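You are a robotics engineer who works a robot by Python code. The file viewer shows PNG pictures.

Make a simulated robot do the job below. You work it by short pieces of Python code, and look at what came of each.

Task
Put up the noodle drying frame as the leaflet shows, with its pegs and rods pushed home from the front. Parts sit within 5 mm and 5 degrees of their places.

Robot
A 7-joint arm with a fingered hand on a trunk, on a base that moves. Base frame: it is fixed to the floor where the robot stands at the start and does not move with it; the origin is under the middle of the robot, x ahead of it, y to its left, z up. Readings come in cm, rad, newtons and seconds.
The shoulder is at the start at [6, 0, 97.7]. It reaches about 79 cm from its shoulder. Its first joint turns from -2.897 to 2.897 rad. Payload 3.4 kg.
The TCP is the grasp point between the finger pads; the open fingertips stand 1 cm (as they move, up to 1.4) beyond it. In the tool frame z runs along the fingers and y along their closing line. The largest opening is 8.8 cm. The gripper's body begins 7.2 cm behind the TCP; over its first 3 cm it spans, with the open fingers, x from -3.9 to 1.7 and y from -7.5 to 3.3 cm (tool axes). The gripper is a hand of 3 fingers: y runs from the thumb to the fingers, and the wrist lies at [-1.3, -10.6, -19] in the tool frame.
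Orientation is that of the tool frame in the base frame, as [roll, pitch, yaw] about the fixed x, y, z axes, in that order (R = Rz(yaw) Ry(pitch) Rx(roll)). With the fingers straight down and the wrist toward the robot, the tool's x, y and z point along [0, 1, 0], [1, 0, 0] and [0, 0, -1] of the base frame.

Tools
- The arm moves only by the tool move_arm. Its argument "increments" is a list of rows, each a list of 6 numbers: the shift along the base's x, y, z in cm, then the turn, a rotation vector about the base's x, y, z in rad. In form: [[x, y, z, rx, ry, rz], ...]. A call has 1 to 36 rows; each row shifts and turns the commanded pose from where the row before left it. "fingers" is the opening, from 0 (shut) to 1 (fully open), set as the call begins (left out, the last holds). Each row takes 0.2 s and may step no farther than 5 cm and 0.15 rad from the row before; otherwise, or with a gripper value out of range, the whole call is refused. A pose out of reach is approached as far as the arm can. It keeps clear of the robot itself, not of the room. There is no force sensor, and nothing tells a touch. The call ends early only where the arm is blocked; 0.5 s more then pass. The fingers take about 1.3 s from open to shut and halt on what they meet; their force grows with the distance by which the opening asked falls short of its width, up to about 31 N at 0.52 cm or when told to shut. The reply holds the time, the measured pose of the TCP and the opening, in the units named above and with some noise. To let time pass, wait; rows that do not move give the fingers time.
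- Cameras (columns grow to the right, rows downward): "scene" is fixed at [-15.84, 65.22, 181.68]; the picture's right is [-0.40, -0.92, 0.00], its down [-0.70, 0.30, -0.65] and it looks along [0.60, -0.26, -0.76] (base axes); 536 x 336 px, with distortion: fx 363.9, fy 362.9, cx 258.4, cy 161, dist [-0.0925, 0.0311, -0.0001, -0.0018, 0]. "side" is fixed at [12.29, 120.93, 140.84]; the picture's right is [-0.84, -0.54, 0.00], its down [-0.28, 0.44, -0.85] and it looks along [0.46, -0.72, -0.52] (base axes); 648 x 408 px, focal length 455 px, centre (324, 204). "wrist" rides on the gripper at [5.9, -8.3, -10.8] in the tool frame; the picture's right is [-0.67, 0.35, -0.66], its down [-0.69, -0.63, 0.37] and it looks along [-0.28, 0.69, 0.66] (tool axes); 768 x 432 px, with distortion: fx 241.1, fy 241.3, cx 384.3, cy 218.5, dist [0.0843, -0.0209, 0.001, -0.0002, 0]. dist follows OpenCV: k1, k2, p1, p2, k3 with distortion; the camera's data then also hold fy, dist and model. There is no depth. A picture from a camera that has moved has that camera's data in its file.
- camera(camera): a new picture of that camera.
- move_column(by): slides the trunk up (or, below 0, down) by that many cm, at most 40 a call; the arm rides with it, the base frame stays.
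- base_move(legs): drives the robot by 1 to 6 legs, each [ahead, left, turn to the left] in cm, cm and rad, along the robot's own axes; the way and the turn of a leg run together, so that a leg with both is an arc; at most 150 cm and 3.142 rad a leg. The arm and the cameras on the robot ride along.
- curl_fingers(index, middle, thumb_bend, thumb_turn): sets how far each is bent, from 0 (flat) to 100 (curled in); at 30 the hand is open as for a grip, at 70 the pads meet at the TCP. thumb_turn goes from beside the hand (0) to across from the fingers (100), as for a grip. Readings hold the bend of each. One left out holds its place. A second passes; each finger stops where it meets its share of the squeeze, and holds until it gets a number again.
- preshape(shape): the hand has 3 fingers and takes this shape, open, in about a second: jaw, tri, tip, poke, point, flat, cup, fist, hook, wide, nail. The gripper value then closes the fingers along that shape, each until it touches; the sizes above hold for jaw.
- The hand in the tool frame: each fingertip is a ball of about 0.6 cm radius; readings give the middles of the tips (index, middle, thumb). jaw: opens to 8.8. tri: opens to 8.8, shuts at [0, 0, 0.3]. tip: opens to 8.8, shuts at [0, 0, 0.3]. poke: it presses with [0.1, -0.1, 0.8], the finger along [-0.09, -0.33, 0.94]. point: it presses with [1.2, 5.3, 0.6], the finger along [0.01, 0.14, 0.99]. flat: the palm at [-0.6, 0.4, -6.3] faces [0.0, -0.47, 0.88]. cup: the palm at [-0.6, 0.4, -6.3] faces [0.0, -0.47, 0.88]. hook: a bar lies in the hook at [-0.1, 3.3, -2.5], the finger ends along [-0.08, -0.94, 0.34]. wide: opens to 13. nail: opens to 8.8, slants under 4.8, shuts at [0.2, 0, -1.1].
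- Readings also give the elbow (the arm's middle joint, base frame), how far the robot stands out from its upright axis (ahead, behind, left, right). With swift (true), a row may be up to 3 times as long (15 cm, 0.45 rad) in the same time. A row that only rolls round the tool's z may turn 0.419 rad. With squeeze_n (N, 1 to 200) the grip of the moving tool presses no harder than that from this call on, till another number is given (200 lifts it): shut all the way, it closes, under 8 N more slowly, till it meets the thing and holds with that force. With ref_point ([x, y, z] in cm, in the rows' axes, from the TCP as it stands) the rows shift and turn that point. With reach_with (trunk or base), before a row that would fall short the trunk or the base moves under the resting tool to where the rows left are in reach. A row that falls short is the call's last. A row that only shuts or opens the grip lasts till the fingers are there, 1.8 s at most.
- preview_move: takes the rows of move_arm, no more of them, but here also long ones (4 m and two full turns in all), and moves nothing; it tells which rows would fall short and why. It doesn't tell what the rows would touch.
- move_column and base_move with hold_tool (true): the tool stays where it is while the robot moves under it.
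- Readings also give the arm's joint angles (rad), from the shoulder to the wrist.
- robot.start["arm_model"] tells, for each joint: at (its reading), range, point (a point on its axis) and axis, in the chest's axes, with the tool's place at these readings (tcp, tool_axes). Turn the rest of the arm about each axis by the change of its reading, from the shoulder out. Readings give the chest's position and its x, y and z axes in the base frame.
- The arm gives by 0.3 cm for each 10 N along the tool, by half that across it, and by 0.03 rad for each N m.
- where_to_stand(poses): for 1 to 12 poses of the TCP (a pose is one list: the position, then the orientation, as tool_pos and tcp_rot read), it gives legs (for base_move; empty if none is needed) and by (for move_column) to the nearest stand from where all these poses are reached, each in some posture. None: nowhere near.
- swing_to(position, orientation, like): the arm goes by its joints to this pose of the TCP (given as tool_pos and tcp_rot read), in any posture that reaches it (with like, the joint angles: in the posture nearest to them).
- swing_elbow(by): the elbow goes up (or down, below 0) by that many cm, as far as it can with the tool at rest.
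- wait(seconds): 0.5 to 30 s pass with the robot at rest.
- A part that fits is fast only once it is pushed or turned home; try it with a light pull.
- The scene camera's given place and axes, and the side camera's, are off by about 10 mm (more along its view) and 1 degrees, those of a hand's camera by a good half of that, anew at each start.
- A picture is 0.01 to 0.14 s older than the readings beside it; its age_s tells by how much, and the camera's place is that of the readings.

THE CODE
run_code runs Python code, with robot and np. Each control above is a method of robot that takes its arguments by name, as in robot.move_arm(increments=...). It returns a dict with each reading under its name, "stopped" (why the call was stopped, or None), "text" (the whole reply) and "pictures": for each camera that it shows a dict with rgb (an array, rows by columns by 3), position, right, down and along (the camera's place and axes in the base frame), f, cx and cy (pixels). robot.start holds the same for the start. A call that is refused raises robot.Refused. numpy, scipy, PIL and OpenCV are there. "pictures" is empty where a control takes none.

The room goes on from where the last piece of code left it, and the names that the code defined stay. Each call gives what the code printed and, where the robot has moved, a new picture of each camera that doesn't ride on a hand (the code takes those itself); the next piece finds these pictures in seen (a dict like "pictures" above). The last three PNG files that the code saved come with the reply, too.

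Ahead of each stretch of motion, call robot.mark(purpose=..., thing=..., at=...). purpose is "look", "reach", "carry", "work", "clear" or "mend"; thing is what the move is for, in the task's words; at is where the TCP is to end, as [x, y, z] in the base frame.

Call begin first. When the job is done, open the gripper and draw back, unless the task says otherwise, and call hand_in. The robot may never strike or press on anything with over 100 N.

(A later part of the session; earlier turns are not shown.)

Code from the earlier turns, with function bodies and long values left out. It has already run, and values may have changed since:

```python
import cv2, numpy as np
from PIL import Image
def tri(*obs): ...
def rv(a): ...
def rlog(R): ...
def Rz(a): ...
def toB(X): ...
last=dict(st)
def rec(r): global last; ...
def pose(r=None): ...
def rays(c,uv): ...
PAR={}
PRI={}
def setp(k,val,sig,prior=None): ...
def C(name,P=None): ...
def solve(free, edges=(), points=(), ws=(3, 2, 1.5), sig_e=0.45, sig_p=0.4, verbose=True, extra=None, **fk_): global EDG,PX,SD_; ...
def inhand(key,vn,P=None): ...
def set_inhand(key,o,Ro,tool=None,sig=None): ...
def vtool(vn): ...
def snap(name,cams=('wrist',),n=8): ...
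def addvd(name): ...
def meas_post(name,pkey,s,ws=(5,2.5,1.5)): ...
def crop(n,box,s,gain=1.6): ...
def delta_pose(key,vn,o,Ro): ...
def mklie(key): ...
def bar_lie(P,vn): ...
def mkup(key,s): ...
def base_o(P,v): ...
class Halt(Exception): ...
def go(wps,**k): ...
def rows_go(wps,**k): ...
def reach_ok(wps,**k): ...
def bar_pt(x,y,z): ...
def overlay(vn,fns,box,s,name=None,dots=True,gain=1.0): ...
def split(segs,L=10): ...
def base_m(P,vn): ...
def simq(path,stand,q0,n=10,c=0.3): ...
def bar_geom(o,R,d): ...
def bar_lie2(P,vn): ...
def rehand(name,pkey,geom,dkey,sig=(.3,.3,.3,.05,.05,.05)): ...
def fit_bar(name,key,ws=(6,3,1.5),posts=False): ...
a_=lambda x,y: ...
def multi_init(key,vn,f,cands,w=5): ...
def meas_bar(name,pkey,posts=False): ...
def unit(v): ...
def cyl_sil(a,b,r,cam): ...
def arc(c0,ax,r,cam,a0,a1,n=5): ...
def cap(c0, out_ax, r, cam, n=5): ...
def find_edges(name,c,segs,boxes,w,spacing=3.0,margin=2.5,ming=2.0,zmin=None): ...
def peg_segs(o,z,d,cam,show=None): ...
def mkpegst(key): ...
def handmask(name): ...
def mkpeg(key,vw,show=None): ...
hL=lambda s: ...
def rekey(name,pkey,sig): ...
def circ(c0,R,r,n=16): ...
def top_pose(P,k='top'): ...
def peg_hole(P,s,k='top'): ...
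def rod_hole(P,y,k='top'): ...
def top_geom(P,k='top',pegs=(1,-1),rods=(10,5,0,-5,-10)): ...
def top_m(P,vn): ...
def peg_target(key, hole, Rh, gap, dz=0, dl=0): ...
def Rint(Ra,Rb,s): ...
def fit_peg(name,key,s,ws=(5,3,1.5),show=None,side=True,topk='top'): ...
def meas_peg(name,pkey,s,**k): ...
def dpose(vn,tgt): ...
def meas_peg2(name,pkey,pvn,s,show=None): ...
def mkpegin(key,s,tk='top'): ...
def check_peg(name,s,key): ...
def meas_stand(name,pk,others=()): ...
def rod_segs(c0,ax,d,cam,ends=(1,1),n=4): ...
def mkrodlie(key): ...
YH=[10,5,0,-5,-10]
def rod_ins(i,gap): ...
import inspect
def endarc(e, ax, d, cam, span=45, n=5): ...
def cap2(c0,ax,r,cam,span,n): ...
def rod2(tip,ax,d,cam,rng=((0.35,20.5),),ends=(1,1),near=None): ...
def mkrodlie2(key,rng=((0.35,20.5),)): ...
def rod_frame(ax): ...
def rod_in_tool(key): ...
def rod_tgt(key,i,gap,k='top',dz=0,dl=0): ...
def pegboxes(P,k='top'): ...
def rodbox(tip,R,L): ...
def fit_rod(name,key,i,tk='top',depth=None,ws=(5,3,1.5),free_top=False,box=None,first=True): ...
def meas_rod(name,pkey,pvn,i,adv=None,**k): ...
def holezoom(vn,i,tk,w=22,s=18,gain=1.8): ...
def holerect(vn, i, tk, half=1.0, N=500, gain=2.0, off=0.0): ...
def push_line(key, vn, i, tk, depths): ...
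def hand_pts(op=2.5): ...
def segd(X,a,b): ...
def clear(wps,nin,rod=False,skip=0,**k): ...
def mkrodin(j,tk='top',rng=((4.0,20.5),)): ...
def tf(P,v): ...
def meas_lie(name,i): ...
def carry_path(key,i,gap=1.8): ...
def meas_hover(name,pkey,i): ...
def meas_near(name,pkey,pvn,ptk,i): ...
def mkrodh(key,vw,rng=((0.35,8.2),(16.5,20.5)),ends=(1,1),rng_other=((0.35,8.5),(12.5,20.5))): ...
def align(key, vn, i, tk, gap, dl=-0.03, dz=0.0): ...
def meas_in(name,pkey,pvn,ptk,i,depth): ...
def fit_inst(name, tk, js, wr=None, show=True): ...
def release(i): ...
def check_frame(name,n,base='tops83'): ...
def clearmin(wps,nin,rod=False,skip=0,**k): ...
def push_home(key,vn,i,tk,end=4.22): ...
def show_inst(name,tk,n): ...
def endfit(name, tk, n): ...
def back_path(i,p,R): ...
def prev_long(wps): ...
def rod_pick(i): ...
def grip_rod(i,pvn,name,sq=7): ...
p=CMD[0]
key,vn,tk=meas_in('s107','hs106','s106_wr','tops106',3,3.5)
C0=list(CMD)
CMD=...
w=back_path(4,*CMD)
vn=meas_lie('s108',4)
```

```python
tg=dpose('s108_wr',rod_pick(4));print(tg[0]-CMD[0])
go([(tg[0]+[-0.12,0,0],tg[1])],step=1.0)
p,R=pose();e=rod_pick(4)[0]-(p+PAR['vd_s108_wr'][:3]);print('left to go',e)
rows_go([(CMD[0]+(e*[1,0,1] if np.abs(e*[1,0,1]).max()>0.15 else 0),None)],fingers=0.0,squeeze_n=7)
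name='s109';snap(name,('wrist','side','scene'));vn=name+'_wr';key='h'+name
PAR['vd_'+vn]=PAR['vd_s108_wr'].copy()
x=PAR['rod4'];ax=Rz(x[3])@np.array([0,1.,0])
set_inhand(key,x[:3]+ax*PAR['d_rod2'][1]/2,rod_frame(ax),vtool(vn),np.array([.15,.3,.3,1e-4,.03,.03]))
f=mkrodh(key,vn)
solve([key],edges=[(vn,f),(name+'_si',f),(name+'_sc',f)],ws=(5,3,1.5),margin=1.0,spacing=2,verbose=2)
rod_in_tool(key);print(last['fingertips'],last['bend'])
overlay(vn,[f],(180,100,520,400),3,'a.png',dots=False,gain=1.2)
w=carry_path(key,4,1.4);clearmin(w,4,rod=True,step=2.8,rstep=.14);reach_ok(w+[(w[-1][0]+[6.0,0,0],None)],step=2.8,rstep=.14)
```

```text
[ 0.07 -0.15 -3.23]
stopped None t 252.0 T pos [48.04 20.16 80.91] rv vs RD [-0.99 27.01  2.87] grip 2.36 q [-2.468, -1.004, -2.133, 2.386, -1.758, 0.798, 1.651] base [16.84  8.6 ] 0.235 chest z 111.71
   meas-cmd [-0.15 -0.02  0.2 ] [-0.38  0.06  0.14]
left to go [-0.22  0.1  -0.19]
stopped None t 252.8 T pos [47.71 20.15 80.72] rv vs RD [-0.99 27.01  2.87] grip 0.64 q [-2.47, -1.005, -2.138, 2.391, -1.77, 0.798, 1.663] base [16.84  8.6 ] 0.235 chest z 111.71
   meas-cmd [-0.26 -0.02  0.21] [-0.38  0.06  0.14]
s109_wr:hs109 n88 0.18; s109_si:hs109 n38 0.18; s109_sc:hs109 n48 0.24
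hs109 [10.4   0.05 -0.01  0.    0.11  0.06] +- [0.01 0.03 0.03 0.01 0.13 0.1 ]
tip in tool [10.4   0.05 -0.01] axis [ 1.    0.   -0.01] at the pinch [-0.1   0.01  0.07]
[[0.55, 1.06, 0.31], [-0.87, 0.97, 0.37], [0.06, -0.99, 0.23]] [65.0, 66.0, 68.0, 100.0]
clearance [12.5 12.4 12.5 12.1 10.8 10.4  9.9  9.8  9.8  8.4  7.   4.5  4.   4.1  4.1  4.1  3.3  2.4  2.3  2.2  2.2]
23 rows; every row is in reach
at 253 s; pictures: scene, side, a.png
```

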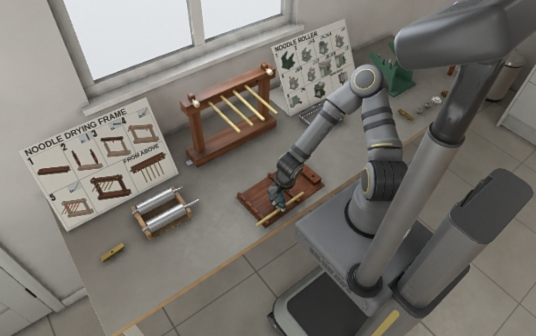

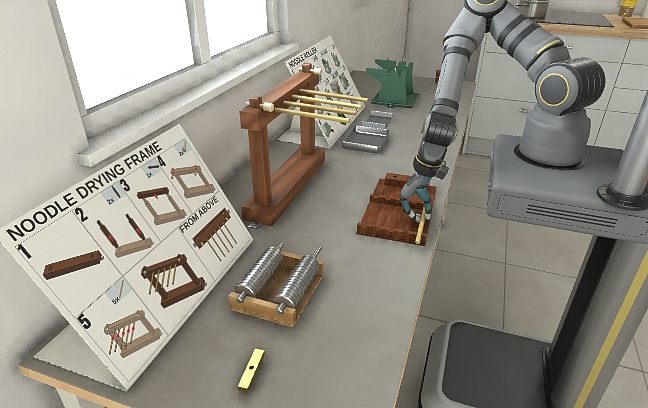

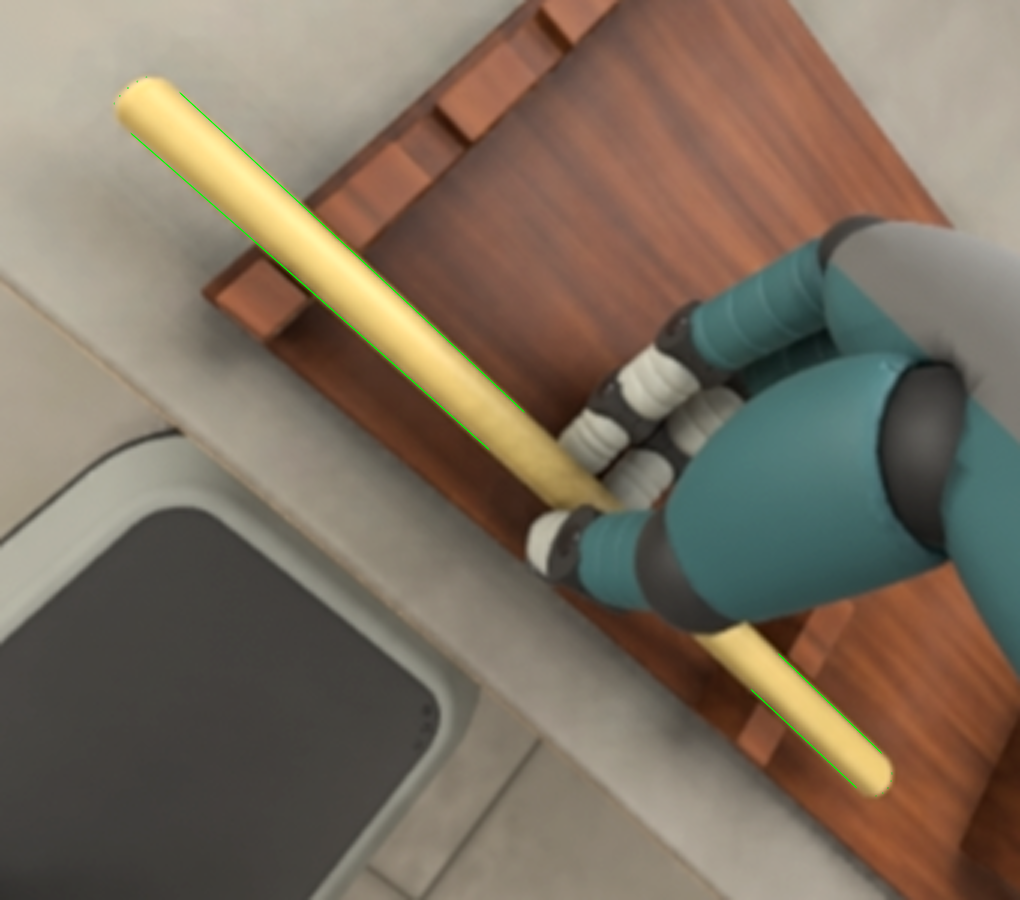

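```python
rec(robot.wait(seconds=0.8));print(last['grip_width'],last['bend'],last['fingertips'])
robot.mark(purpose='carry',thing='fifth rod',at=toB(w[-1][0]+[4.9,0,0]).tolist())
go(w,step=2.8,rstep=.14)
key,vn,tk=meas_hover('s110','hs109',4);print(last['fingertips'],last['bend'])
```

```text
0.3 [67.0, 66.0, 70.0, 100.0] [[0.48, 0.94, 0.32], [-0.96, 0.97, 0.31], [0.03, -0.84, 0.29]]
stopped None t 258.3 T pos [ 71.52   3.78 104.2 ] rv vs RD [ 21.01  21.69 -87.83] grip 0.0 q [-2.363, -0.876, -1.976, 1.307, -0.951, 1.506, 1.915] base [16.84  8.6 ] 0.235 chest z 111.72
   meas-cmd [-0.24  0.2   0.15] [0.25 0.2  0.03]
s110_wr:rodv n25 0.88; s110_wr:topv n69 0.07; s110_si:rodv n41 1.02; s110_sc:rodv n39 0.74; s110_si:topv n133 0.14; s110_sc:topv n140 0.19
hs110 [10.44 -0.09 -0.1  -0.    0.54 -0.99] +- [0.02 0.04 0.05 0.01 0.2  0.16]
rw_hs110 [-0.01 -0.01  0.02 -0.   -0.03] +- [0.01 0.02 0.02 0.   0.01]
vd_s110_wr [ 0.24 -0.18 -0.13 -0.02 -0.36  0.03] +- [0.03 0.03 0.04 0.1  0.1  0.07]
tops110 [ 0.15 -0.15 -0.04 -0.01 -0.51  0.02] +- [0.02 0.03 0.02 0.06 0.11 0.06]
tip-hole [-1.42 -0.01  0.11] axis-hole axis (deg) [0.69 0.71] hole [ 83.59   3.63 104.  ]
tip in tool [10.44 -0.09 -0.1 ] axis [ 1.   -0.01 -0.02] at the pinch [-0.1   0.06  0.08]
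[[0.49, 0.65, 0.46], [-1.04, 0.3, 0.13], [-0.01, -0.21, 0.23]] [70.0, 71.0, 70.0, 100.0]
at 258 s; pictures: scene, side, a.png
```

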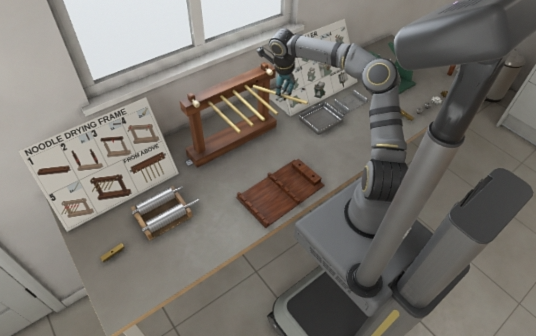

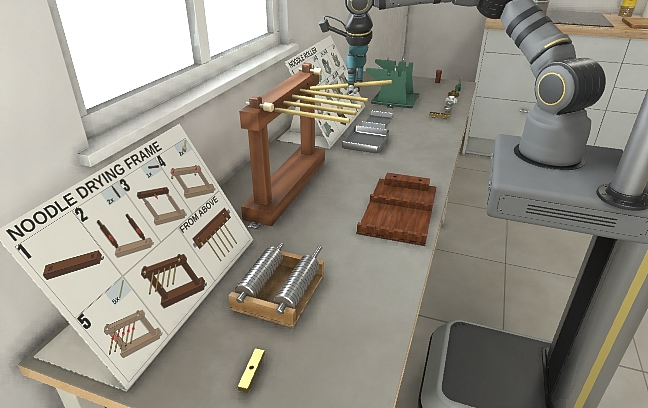

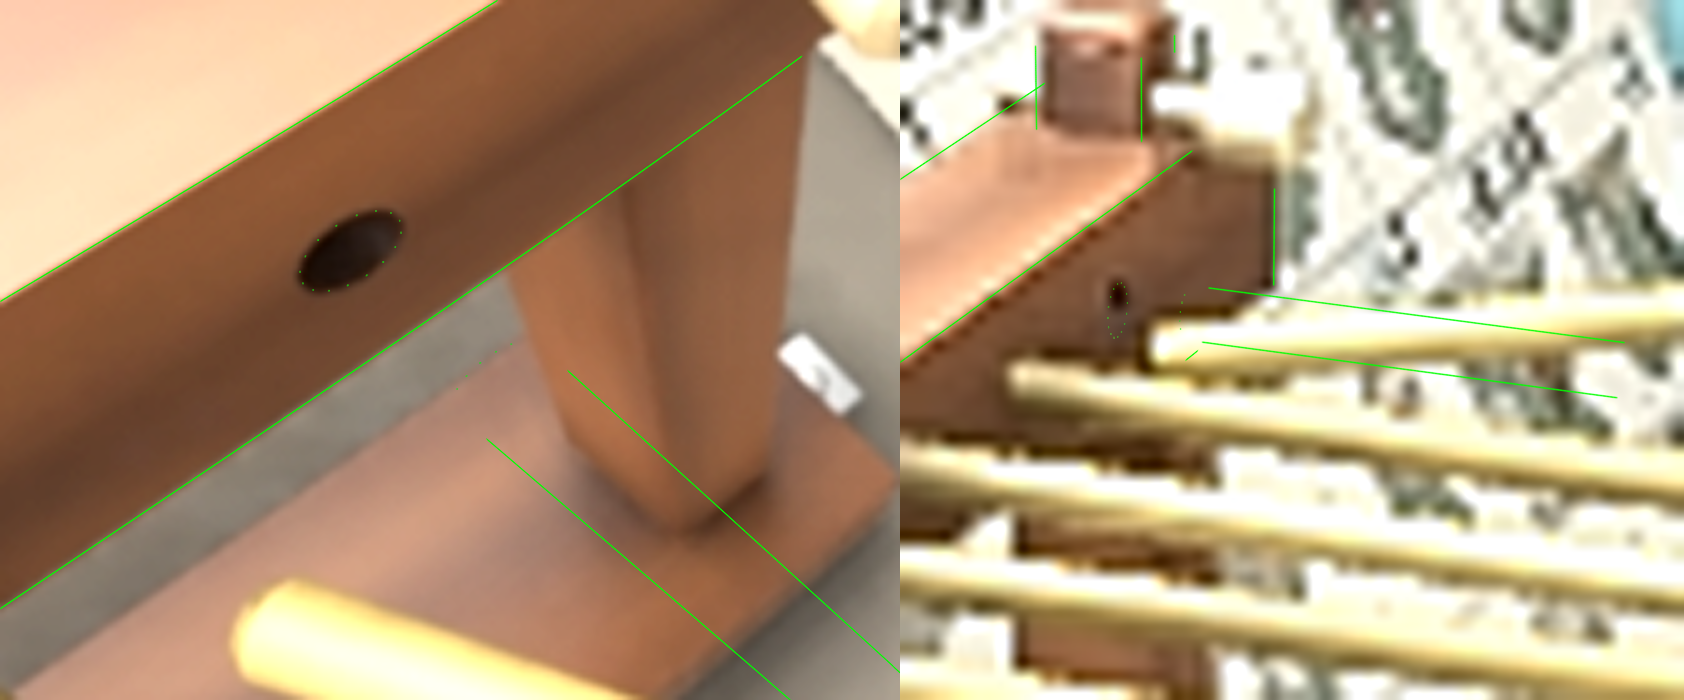

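```python
Image.fromarray(crop('s110_wr',(130,90,560,400),3,1.1)).save('a.png')
Image.fromarray(crop('s110_si',(295,50,405,115),12,1.0)).save('b.png')
Image.fromarray(crop('s110_sc',(240,60,320,125),13,1.3)).save('c.png')
```

```text
at 258 s; pictures: a.png, b.png, c.png
```

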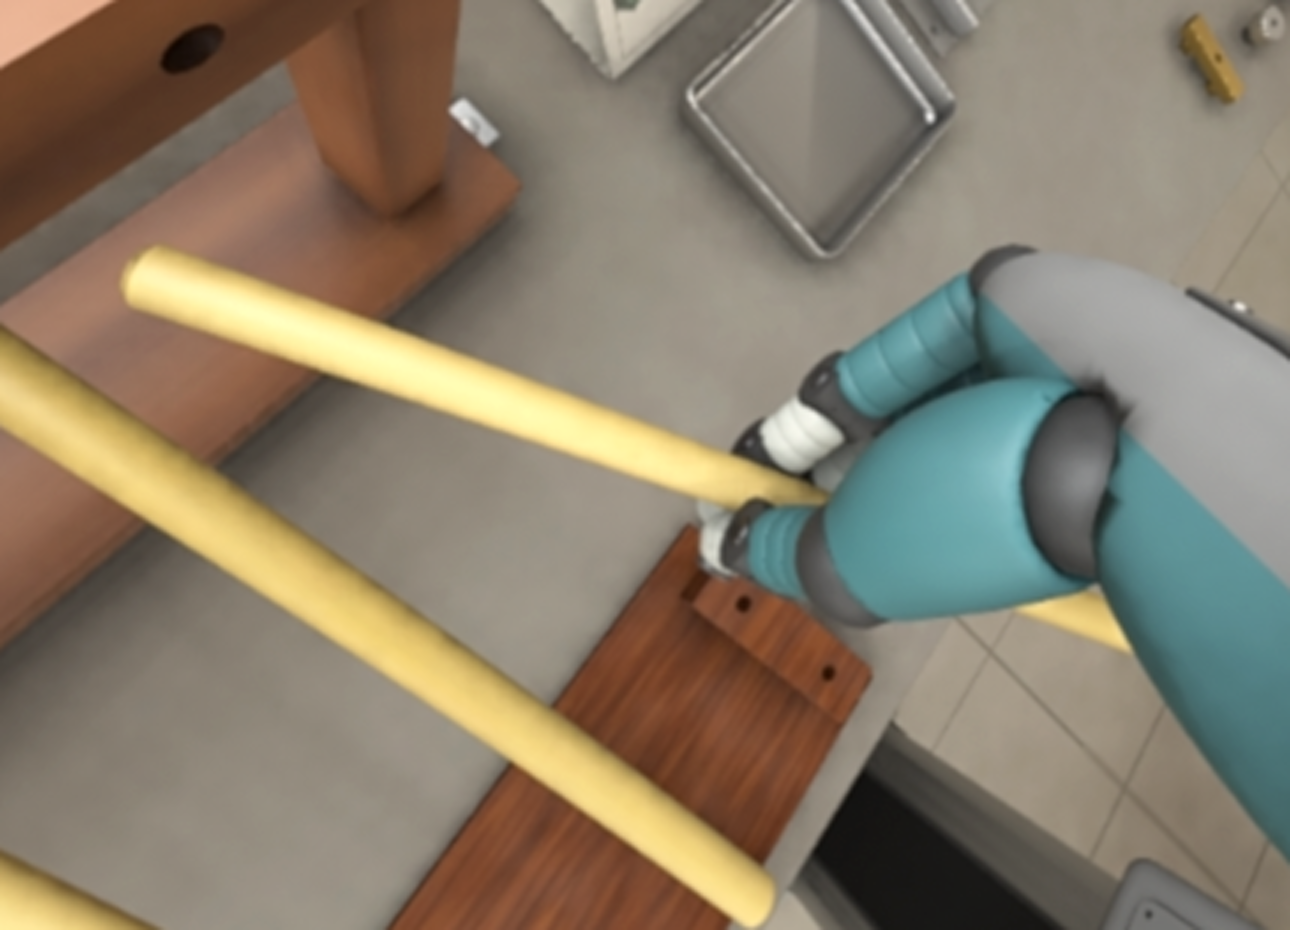

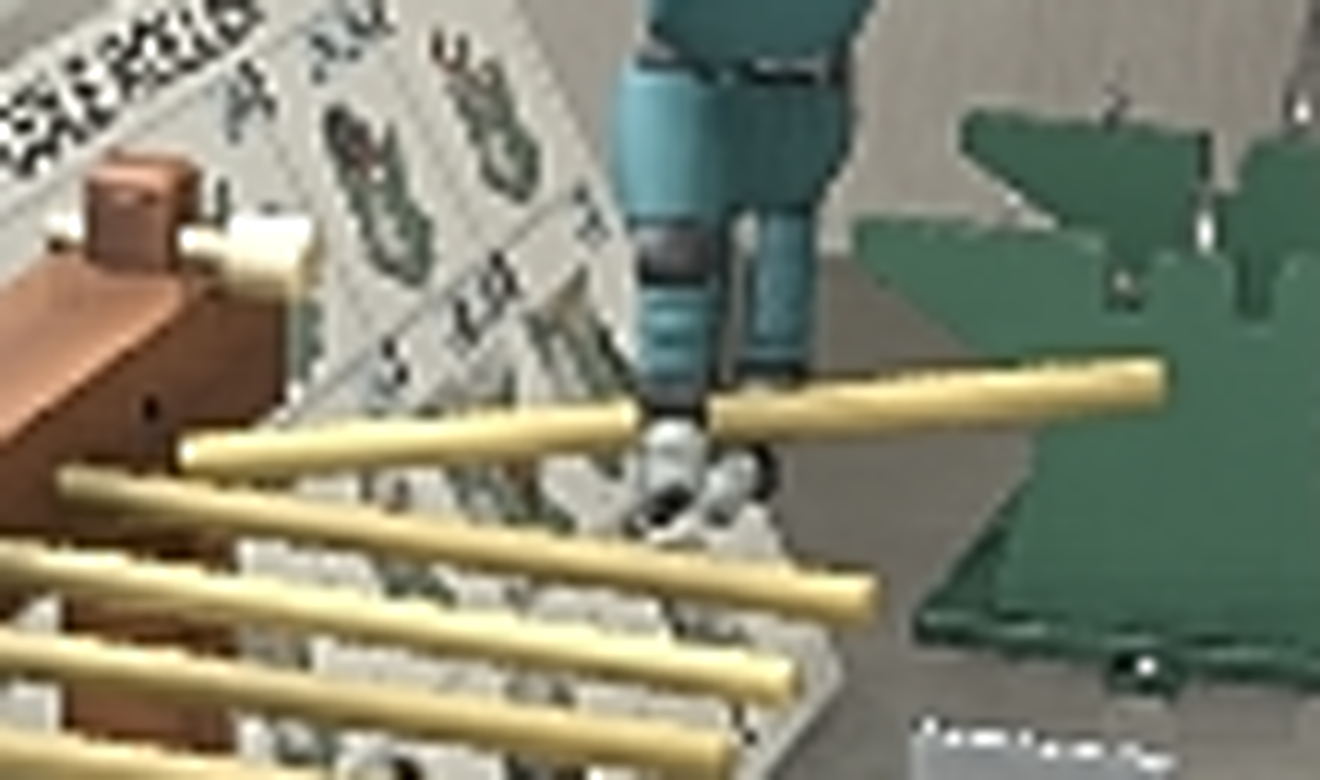

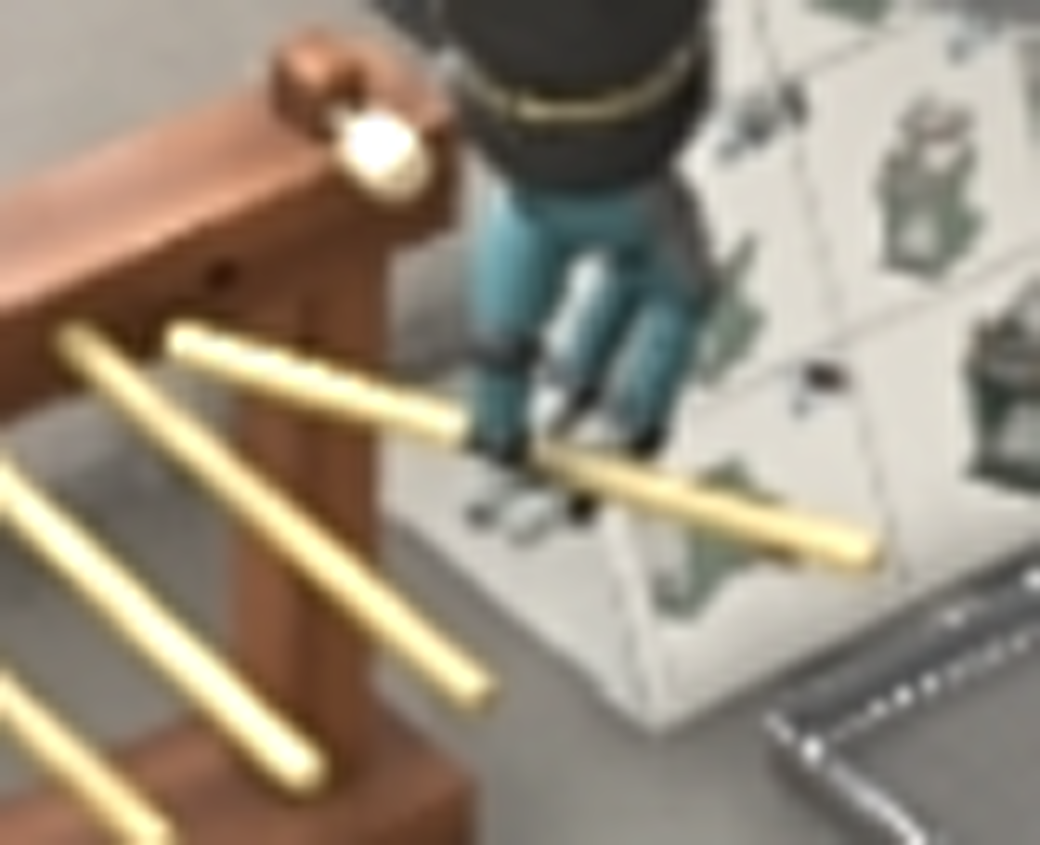

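```python
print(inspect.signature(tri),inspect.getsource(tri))
uvs={'tip':{'s110_wr':(130+140/3-.5,90+275/3-.5),'s110_si':(295+182/12-.5,50+457/12-.5),'s110_sc':(240+168/13-.5,60+338/13-.5)},
     'end':{'s110_si':(295+1165/12-.5,50+382/12-.5),'s110_sc':(240+875/13-.5,60+548/13-.5)}}
def tri2(d):
    A=np.zeros((3,3));b=np.zeros(3)
    for v,uv in d.items():
        c=C(v);r_=rays(c,np.array([uv]))[0];M=(np.eye(3)-np.outer(r_,r_));A+=M;b+=M@c['position']
    return np.linalg.solve(A,b)
T_,E_=tri2(uvs['tip']),tri2(uvs['end']);print(T_,E_,np.linalg.norm(T_-E_))
set_inhand('hs110',T_,rod_frame(T_-E_),vtool('s110_wr'),np.array([.4,.4,.4,.05,.05,.05]))
fr=mkrodh('hs110','s110_wr',rng=((0.35,8.5),(18.3,18.9)),ends=(1,1));fr.__name__='rodv'
PAR['rw_hs110']=np.array([-.01,-.02,.01,0,-.03])
solve(['hs110'],edges=[(v,fr) for v in('s110_wr','s110_si','s110_sc')],ws=(6,3,1.5),margin=1.0,spacing=2,verbose=1);rod_in_tool('hs110')
o,R=inhand('hs110','s110_wr');print('tip',o,'axis',R[:,2],'centre',o-10.4*R[:,2]);p,Rt=vtool('s110_wr');print('centre in tool',Rt.T@(o-10.4*R[:,2]-p))
A=overlay('s110_wr',[fr],(130,90,560,400),3,gain=1.1,dots=False)
Image.fromarray(A).save('a.png');Image.fromarray(crop('s110_wr',(345,215,425,295),12,1.3)).save('b.png')
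```

```text
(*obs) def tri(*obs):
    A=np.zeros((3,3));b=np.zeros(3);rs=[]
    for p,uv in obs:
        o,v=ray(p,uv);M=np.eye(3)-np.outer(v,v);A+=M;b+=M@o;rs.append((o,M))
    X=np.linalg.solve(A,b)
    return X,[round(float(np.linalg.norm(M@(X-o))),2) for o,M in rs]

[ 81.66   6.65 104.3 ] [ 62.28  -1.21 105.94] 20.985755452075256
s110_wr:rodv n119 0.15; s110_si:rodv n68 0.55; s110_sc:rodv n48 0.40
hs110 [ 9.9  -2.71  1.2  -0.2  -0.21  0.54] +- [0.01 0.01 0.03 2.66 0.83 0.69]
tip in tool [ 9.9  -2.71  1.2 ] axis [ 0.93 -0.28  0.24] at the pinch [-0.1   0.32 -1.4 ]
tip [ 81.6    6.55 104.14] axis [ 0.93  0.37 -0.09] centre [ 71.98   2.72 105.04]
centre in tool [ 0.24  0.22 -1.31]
at 258 s; pictures: a.png, b.png
```

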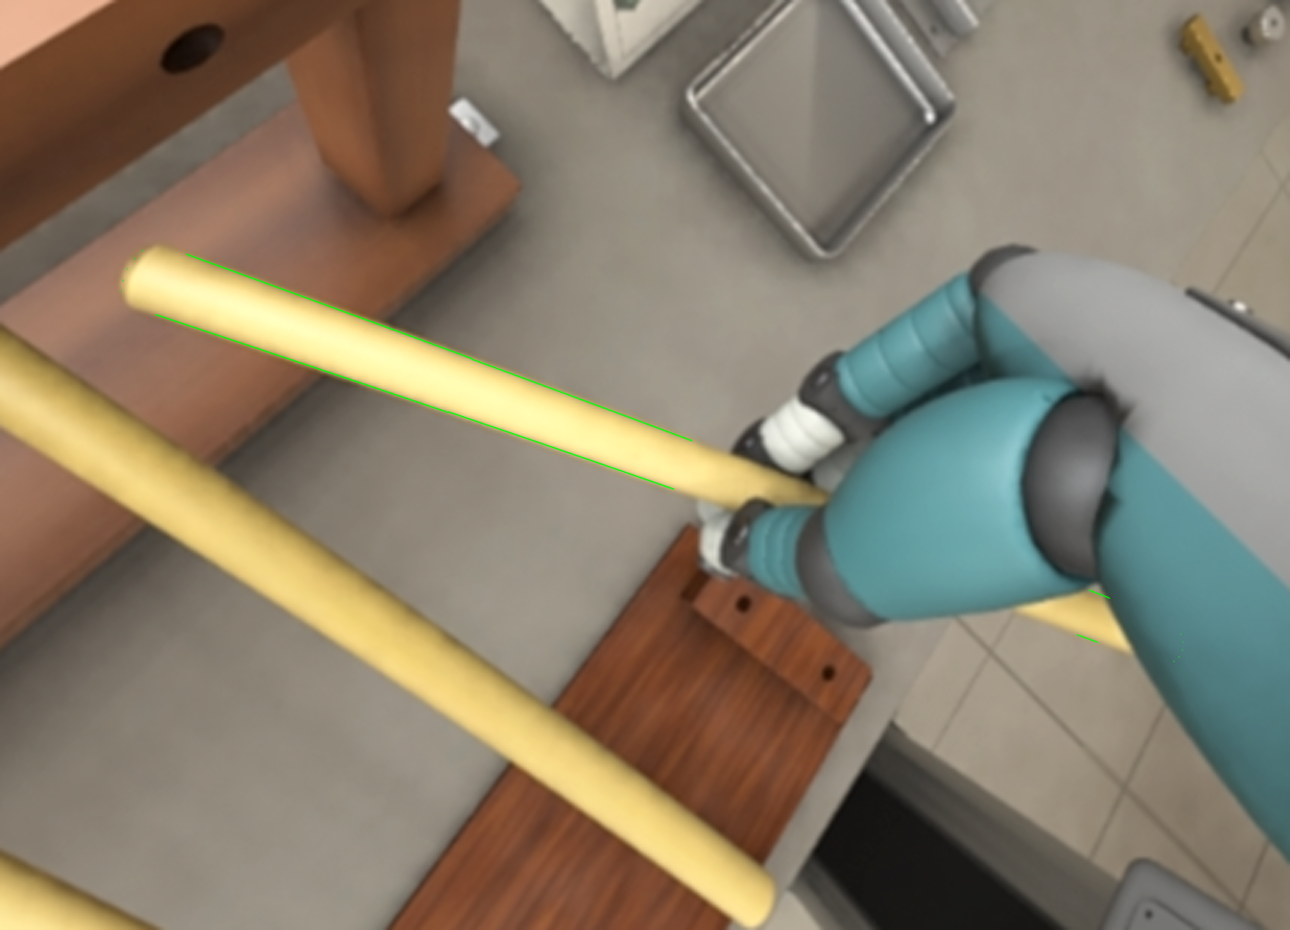

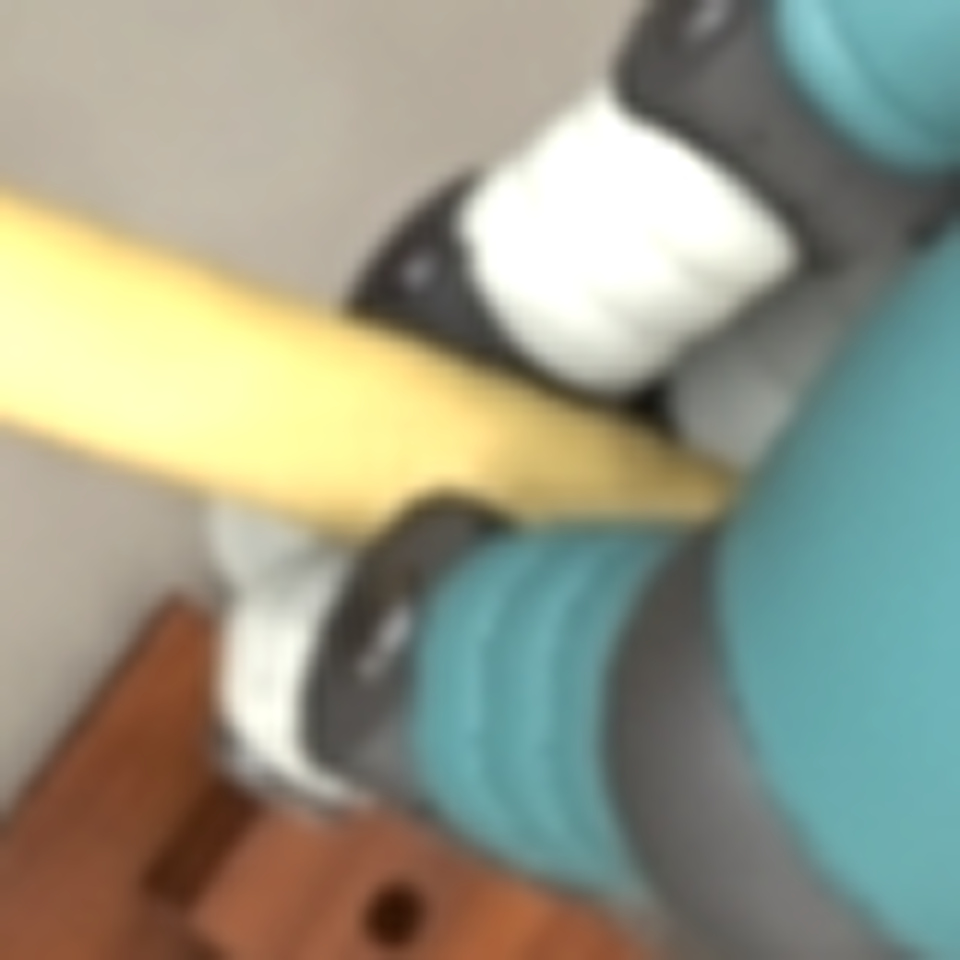

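```python
def align2(key,vn,i,tk,gap,dl=-0.01,dz=0.0):
    # yaw first, then pitch, so that the hand keeps its roll under the rod
    o,R=inhand(key,vn);h,Rh=rod_hole(PAR,YH[i],tk);v=Rh[:,0];p,Rt=vtool(vn);a=R[:,2]
    D1=Rz(np.arctan2(v[1],v[0])-np.arctan2(a[1],a[0]));a1=D1@a;cr=np.cross(a1,v);D=rv(unit(cr)*np.arcsin(np.linalg.norm(cr)))@D1
    R1=D@Rt;return dpose(vn,(h-v*gap+[0,dl,dz]-R1@PAR[key][:3],R1))
tg=align2('hs110','s110_wr',4,'tops110',0.8);print(tg[0]-CMD[0],np.degrees(rlog(tg[1]@CMD[1].T)))
p0,R0c=CMD;N=11
ss=[(1-np.cos(np.pi*k/N))/2 for k in range(1,N+1)]
w=[(p0+(tg[0]-p0)*s,Rint(R0c,tg[1],s)) for s in ss]
X0,r0=hand_pts(0.0)
for lab,(pp,RR) in(('hover',tg),('home',(tg[0]+[4.9,0,0],tg[1]))):
    X=pp+X0@RR.T;h=rod_hole(PAR,YH[3])[0];print(lab,'to rod 4:',(segd(X,h,h-[17.4,0,0.4])-r0-0.5).min().round(1),'max n of hand below z 109:',(X[:,0]+r0)[X[:,2]-r0<109].max().round(1))
r=prev_long([tg,(tg[0]+[4.9,0,0],tg[1])])
if r.get('would fall short'): raise Halt('reach')
robot.mark(purpose='mend',thing='fifth rod',at=toB(tg[0]).tolist())
rows_go(w)
snap('s111',('wrist','side','scene'))
key=rekey('s111','hs110',[.3,.3,.3,.05,.05,.05]);PAR['vd_s111_wr']=PAR['vd_s110_wr'].copy();PRI['vd_s111_wr']=(PAR['vd_s110_wr'].copy(),np.array([.1,.1,.1,.002,.002,.002]))
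fr=mkrodh('hs111','s111_wr',rng=((0.35,8.5),(18.3,18.9)),ends=(1,1))
overlay('s111_wr',[fr,top_m],(100,40,560,400),3,'a.png',gain=1.1,dots=False);print(last['fingertips'])
```

```text
[ 0.82  0.94 -1.14] [  1.04  -5.42 -21.64]
hover to rod 4: 2.0 max n of hand below z 109: 74.2
home to rod 4: 2.0 max n of hand below z 109: 79.1
2 every row is in reach
fingertips at the last pose, as now bent (base frame): [[74.8, 21.4, 102.4], [73.3, 21.7, 102.6], [74.2, 22.0, 102.9]]
stopped None t 260.8 T pos [ 72.46   4.54 102.99] rv vs RD [  31.11   14.66 -107.12] grip 0.0 q [-2.363, -0.833, -2.016, 1.395, -0.909, 1.408, 2.339] base [16.84  8.6 ] 0.235 chest z 111.72
   meas-cmd [-0.13  0.03  0.08] [0.13 0.11 0.24]
[[0.49, 0.65, 0.46], [-1.04, 0.3, 0.13], [-0.01, -0.21, 0.23]]
at 261 s; pictures: scene, side, a.png
```

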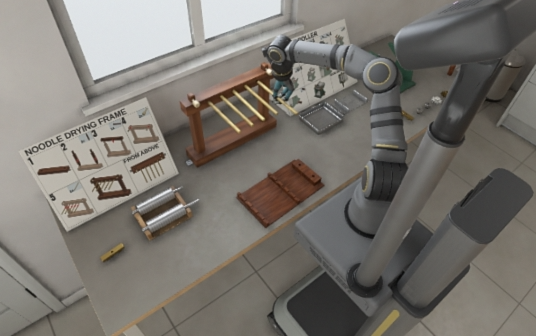

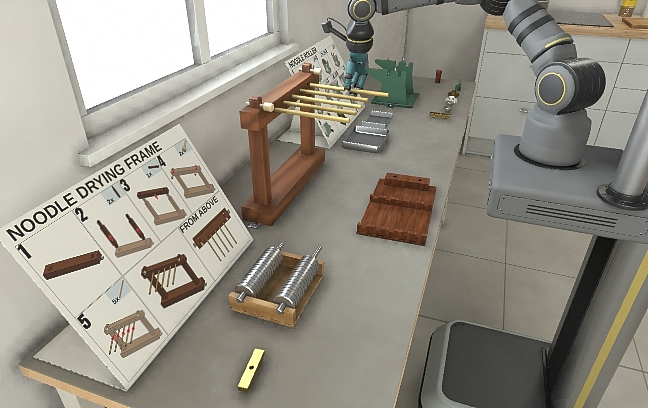

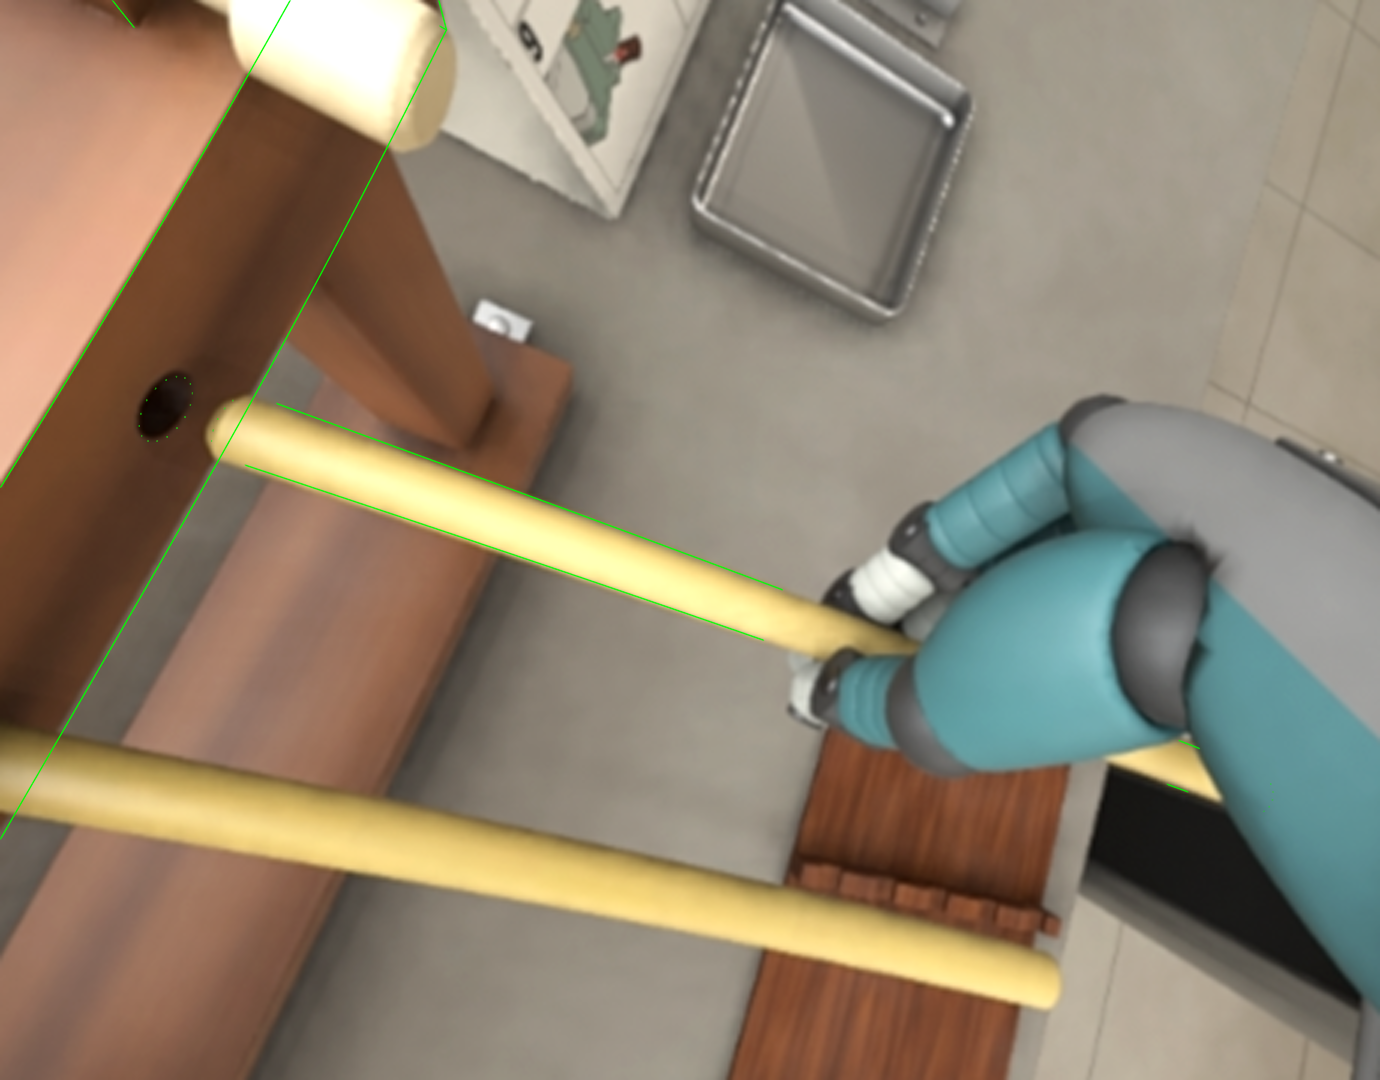

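```python
_mk=mkrodh
def mkrodh(key,vw,rng=((0.35,8.2),(16.5,20.5)),ends=(1,1),rng_other=((0.35,8.5),(12.5,20.5))):
    if not LOOSE: return _mk(key,vw,rng,ends,rng_other)
    fw=_mk(key,vw,(rng[0],(18.0,19.0)),(ends[0],0),rng_other);fo=_mk(key,vw,rng,ends,rng_other)
    def f(P,vn): return (fw if vn.endswith('_wr') else fo)(P,vn)
    f.__name__=key;return f
LOOSE=True
setp('tops111',PAR['tops106'],np.array([.1,.05,.03,.002,.01,.01]))
_=fit_rod('s111','hs111',4,tk='tops111',free_top=True)
Image.fromarray(holerect('s111_wr',4,'tops111',N=480)).save('b.png')
```

```text
s111_wr:rodv n64 0.21; s111_wr:topv n90 0.15; s111_si:rodv n64 0.72; s111_sc:rodv n46 0.20; s111_si:topv n135 0.13; s111_sc:topv n134 0.20
hs111 [ 9.89 -2.8   1.15  0.08  0.07 -0.25] +- [0.02 0.02 0.04 2.66 0.83 0.7 ]
rw_hs111 [-0.02 -0.03 -0.02 -0.   -0.03] +- [0.   0.   0.02 0.   0.01]
vd_s111_wr [ 0.18 -0.11 -0.1  -0.09 -0.36  0.04] +- [0.02 0.03 0.03 0.09 0.1  0.06]
tops111 [ 0.13 -0.18 -0.03 -0.07 -0.46 -0.1 ] +- [0.02 0.03 0.02 0.06 0.11 0.06]
tip-hole [-0.78  0.02  0.14] axis-hole axis (deg) [0.45 0.26] hole [ 83.54   3.61 104.02]
tip in tool [ 9.89 -2.8   1.15] axis [ 0.93 -0.29  0.24] at the pinch [-0.1   0.27 -1.44]
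at 261 s; pictures: a.png, b.png
```

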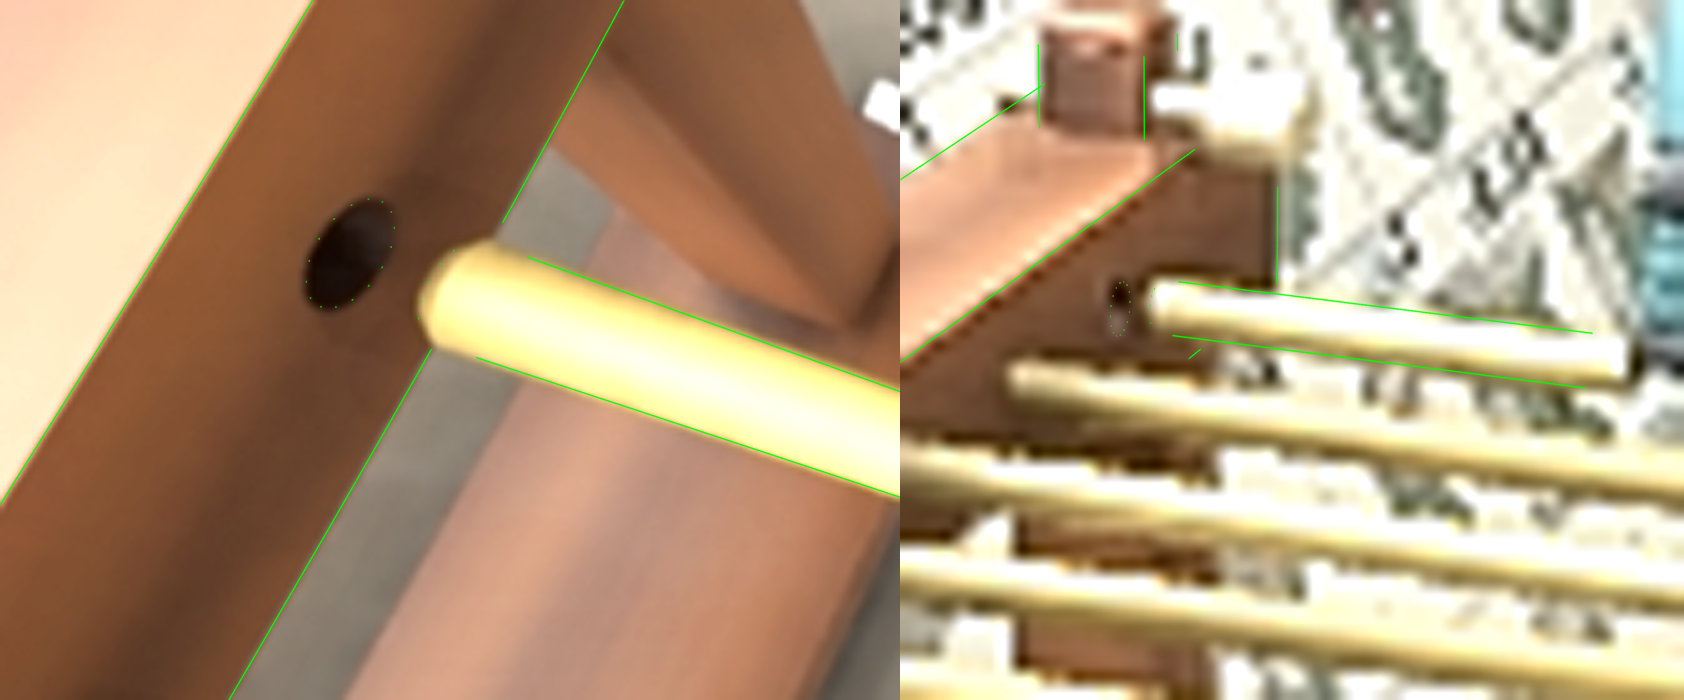

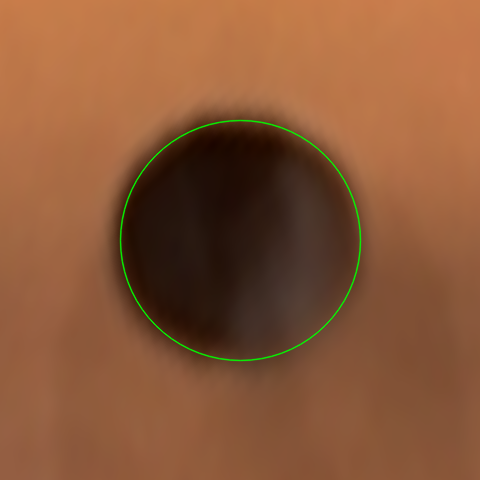

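```python
p,R=CMD
rows_go([(p+d,None) for d in([0.2,-0.01,-0.05],[0.48,-0.02,-0.09],[0.66,-0.02,-0.1])])
key,vn,tk=meas_near('s112','hs111','s111_wr','tops111',4)
```

```text
stopped None t 261.8 T pos [ 72.89   4.42 102.96] rv vs RD [  31.11   14.67 -107.3 ] grip 0.0 q [-2.389, -0.853, -2.028, 1.353, -0.918, 1.421, 2.33] base [16.84  8.6 ] 0.235 chest z 111.72
   meas-cmd [-0.36 -0.08  0.15] [0.16 0.16 0.07]
s112_wr:rodv n63 0.29; s112_wr:topv n96 0.11; s112_si:rodv n62 0.69; s112_sc:rodv n44 0.26; s112_si:topv n127 0.14; s112_sc:topv n131 0.18
hs112 [ 9.84 -2.79  1.18 -0.   -0.15 -0.09] +- [0.02 0.02 0.04 0.01 0.17 0.13]
rw_hs112 [-0.02 -0.03 -0.02 -0.   -0.03] +- [0.   0.   0.02 0.   0.01]
vd_s112_wr [ 0.23 -0.15 -0.09 -0.1  -0.35 -0.06] +- [0.02 0.03 0.03 0.07 0.08 0.05]
tops112 [ 0.11 -0.18 -0.02 -0.1  -0.48 -0.11] +- [0.02 0.03 0.02 0.06 0.09 0.06]
tip-hole [-0.18 -0.08  0.01] axis-hole axis (deg) [0.45 0.1 ] hole [ 83.53   3.61 104.04]
tip in tool [ 9.84 -2.79  1.18] axis [ 0.93 -0.29  0.24] at the pinch [-0.1   0.29 -1.43]
[[0.5, 0.49, 0.25], [-1.04, 0.3, 0.13], [-0.01, -0.21, 0.23]]
at 262 s; pictures: scene, side, a.png, b.png
```

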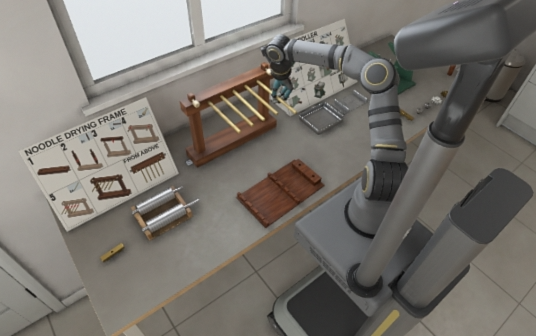

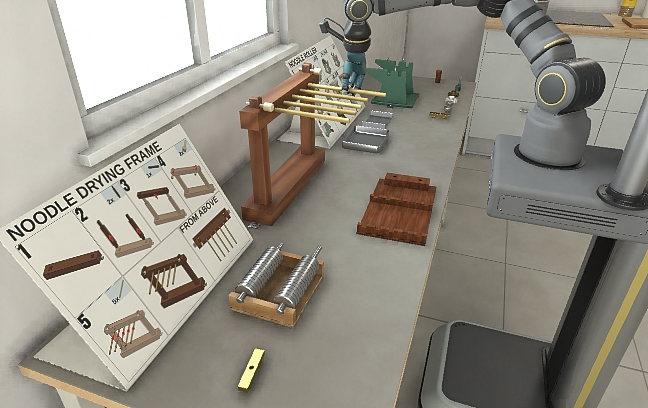

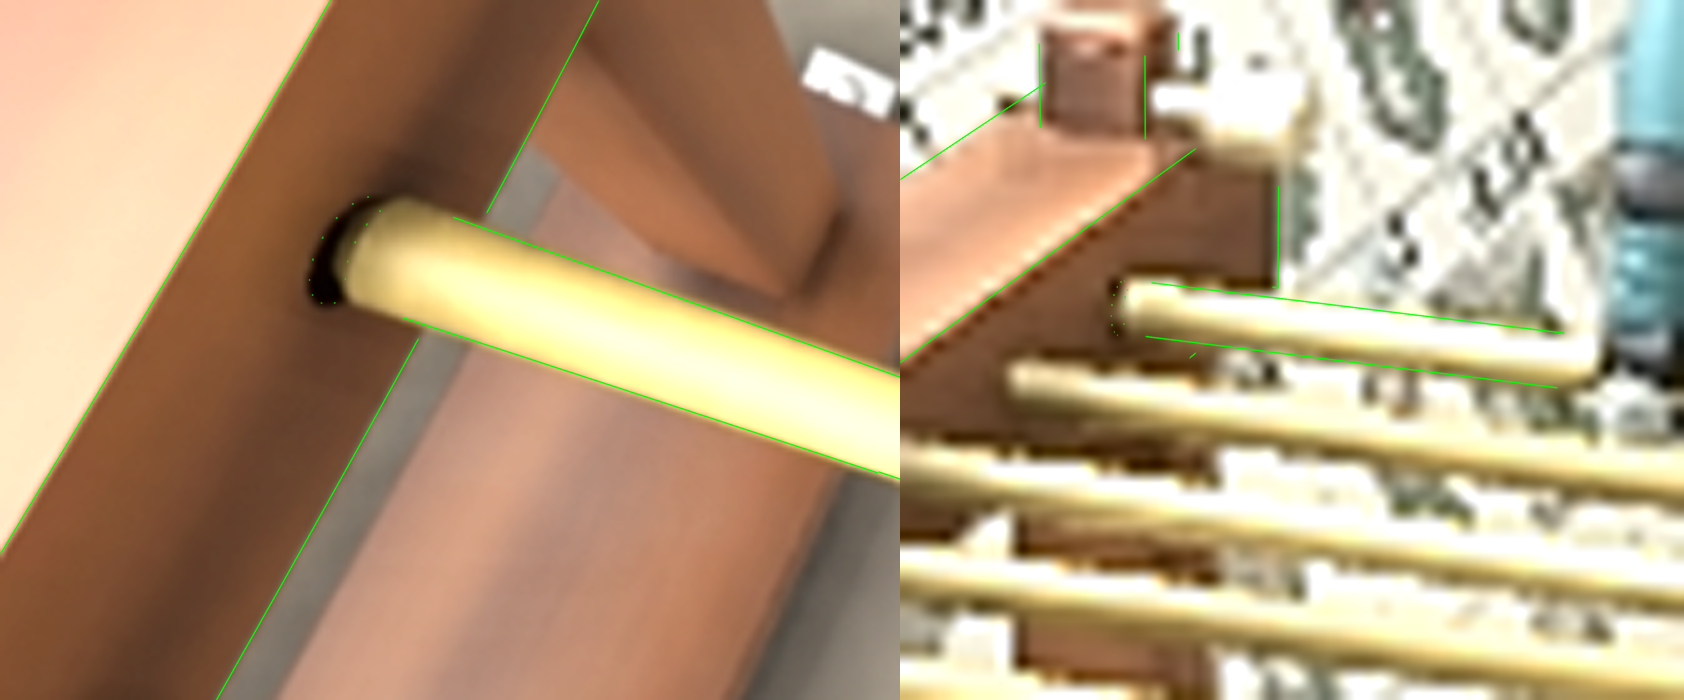

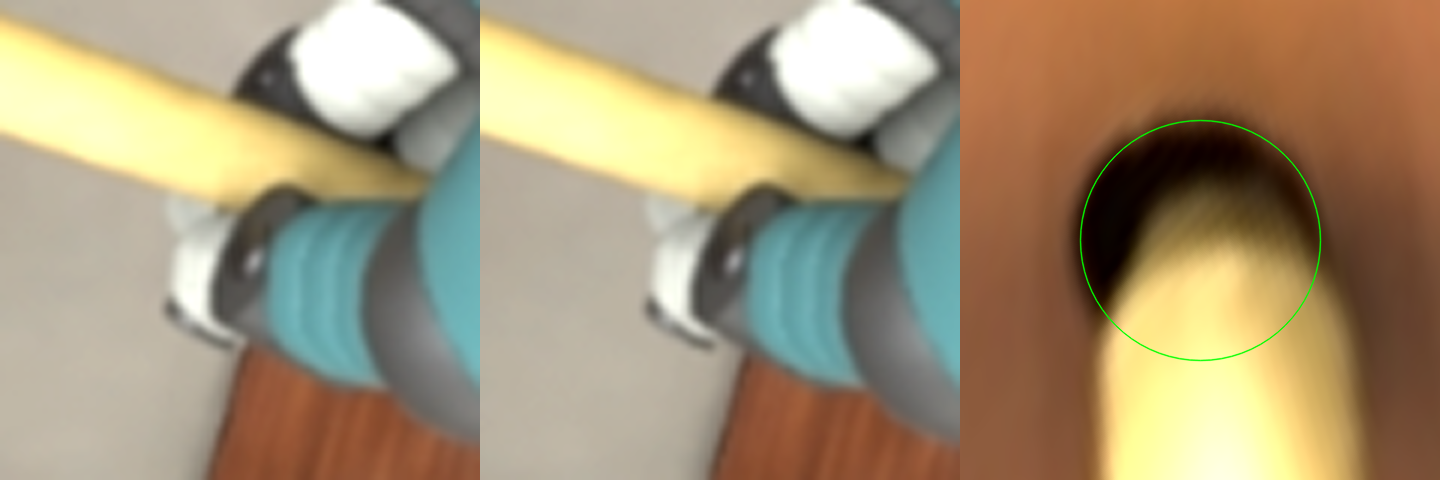

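```python
robot.mark(purpose='work',thing='fifth rod',at=toB(CMD[0]+[3.6,0,0]).tolist())
p,R=CMD
rows_go([(p+d,None) for d in([0.08,0.07,0.0],[0.22,0.09,0.0],[0.45,0.09,0],[0.68,0.09,0])])
def loose_in(name,pkey,pvn,ptk,depth):
    key,vn,tk=meas_in(name,pkey,pvn,ptk,4,depth)
    Image.fromarray(np.hstack([crop(v,(335,215,415,295),6,1.3) for v in(pvn,vn)]+[holerect(vn,4,tk,N=480)])).save('b.png')
    Image.fromarray(np.vstack([crop(v,(300,65,405,110),12,1.0) for v in(pvn[:-3]+'_si',name+'_si')])).save('c.png')
    return key,vn,tk
key,vn,tk=loose_in('s113','hs112','s112_wr','tops112',0.5)
```

```text
stopped None t 263.0 T pos [ 73.6    4.47 102.95] rv vs RD [  31.08   14.7  -107.19] grip 0.0 q [-2.417, -0.873, -2.039, 1.312, -0.927, 1.433, 2.323] base [16.84  8.6 ] 0.235 chest z 111.72
   meas-cmd [-0.33 -0.11  0.14] [0.16 0.16 0.18]
s113_wr:rodv n58 0.25; s113_wr:topv n98 0.33; s113_si:rodv n57 0.82; s113_sc:rodv n39 0.26; s113_si:topv n119 0.12; s113_sc:topv n122 0.23
hs113 [ 9.9  -2.87  1.11  0.    0.1  -0.19] +- [0.05 0.03 0.04 0.01 0.18 0.14]
rw_hs113 [-0.02 -0.03 -0.02 -0.   -0.03] +- [0.   0.   0.02 0.   0.01]
vd_s113_wr [ 0.22 -0.08 -0.09 -0.12 -0.36 -0.07] +- [0.02 0.03 0.03 0.05 0.06 0.04]
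tops113 [ 0.12 -0.18 -0.04 -0.05 -0.18 -0.05] +- [0.02 0.03 0.02 0.06 0.08 0.05]
tip-hole [0.55 0.06 0.06] axis-hole axis (deg) [0.55 0.52] hole [ 83.55   3.6  104.02]
tip in tool [ 9.9  -2.87  1.11] axis [ 0.93 -0.29  0.24] at the pinch [-0.1   0.26 -1.49]
hole moved [ 0.03 -0.01 -0.02] [[0.5, 0.49, 0.25], [-1.04, 0.3, 0.13], [-0.01, -0.21, 0.23]]
at 263 s; pictures: scene, side, a.png, b.png, c.png
```

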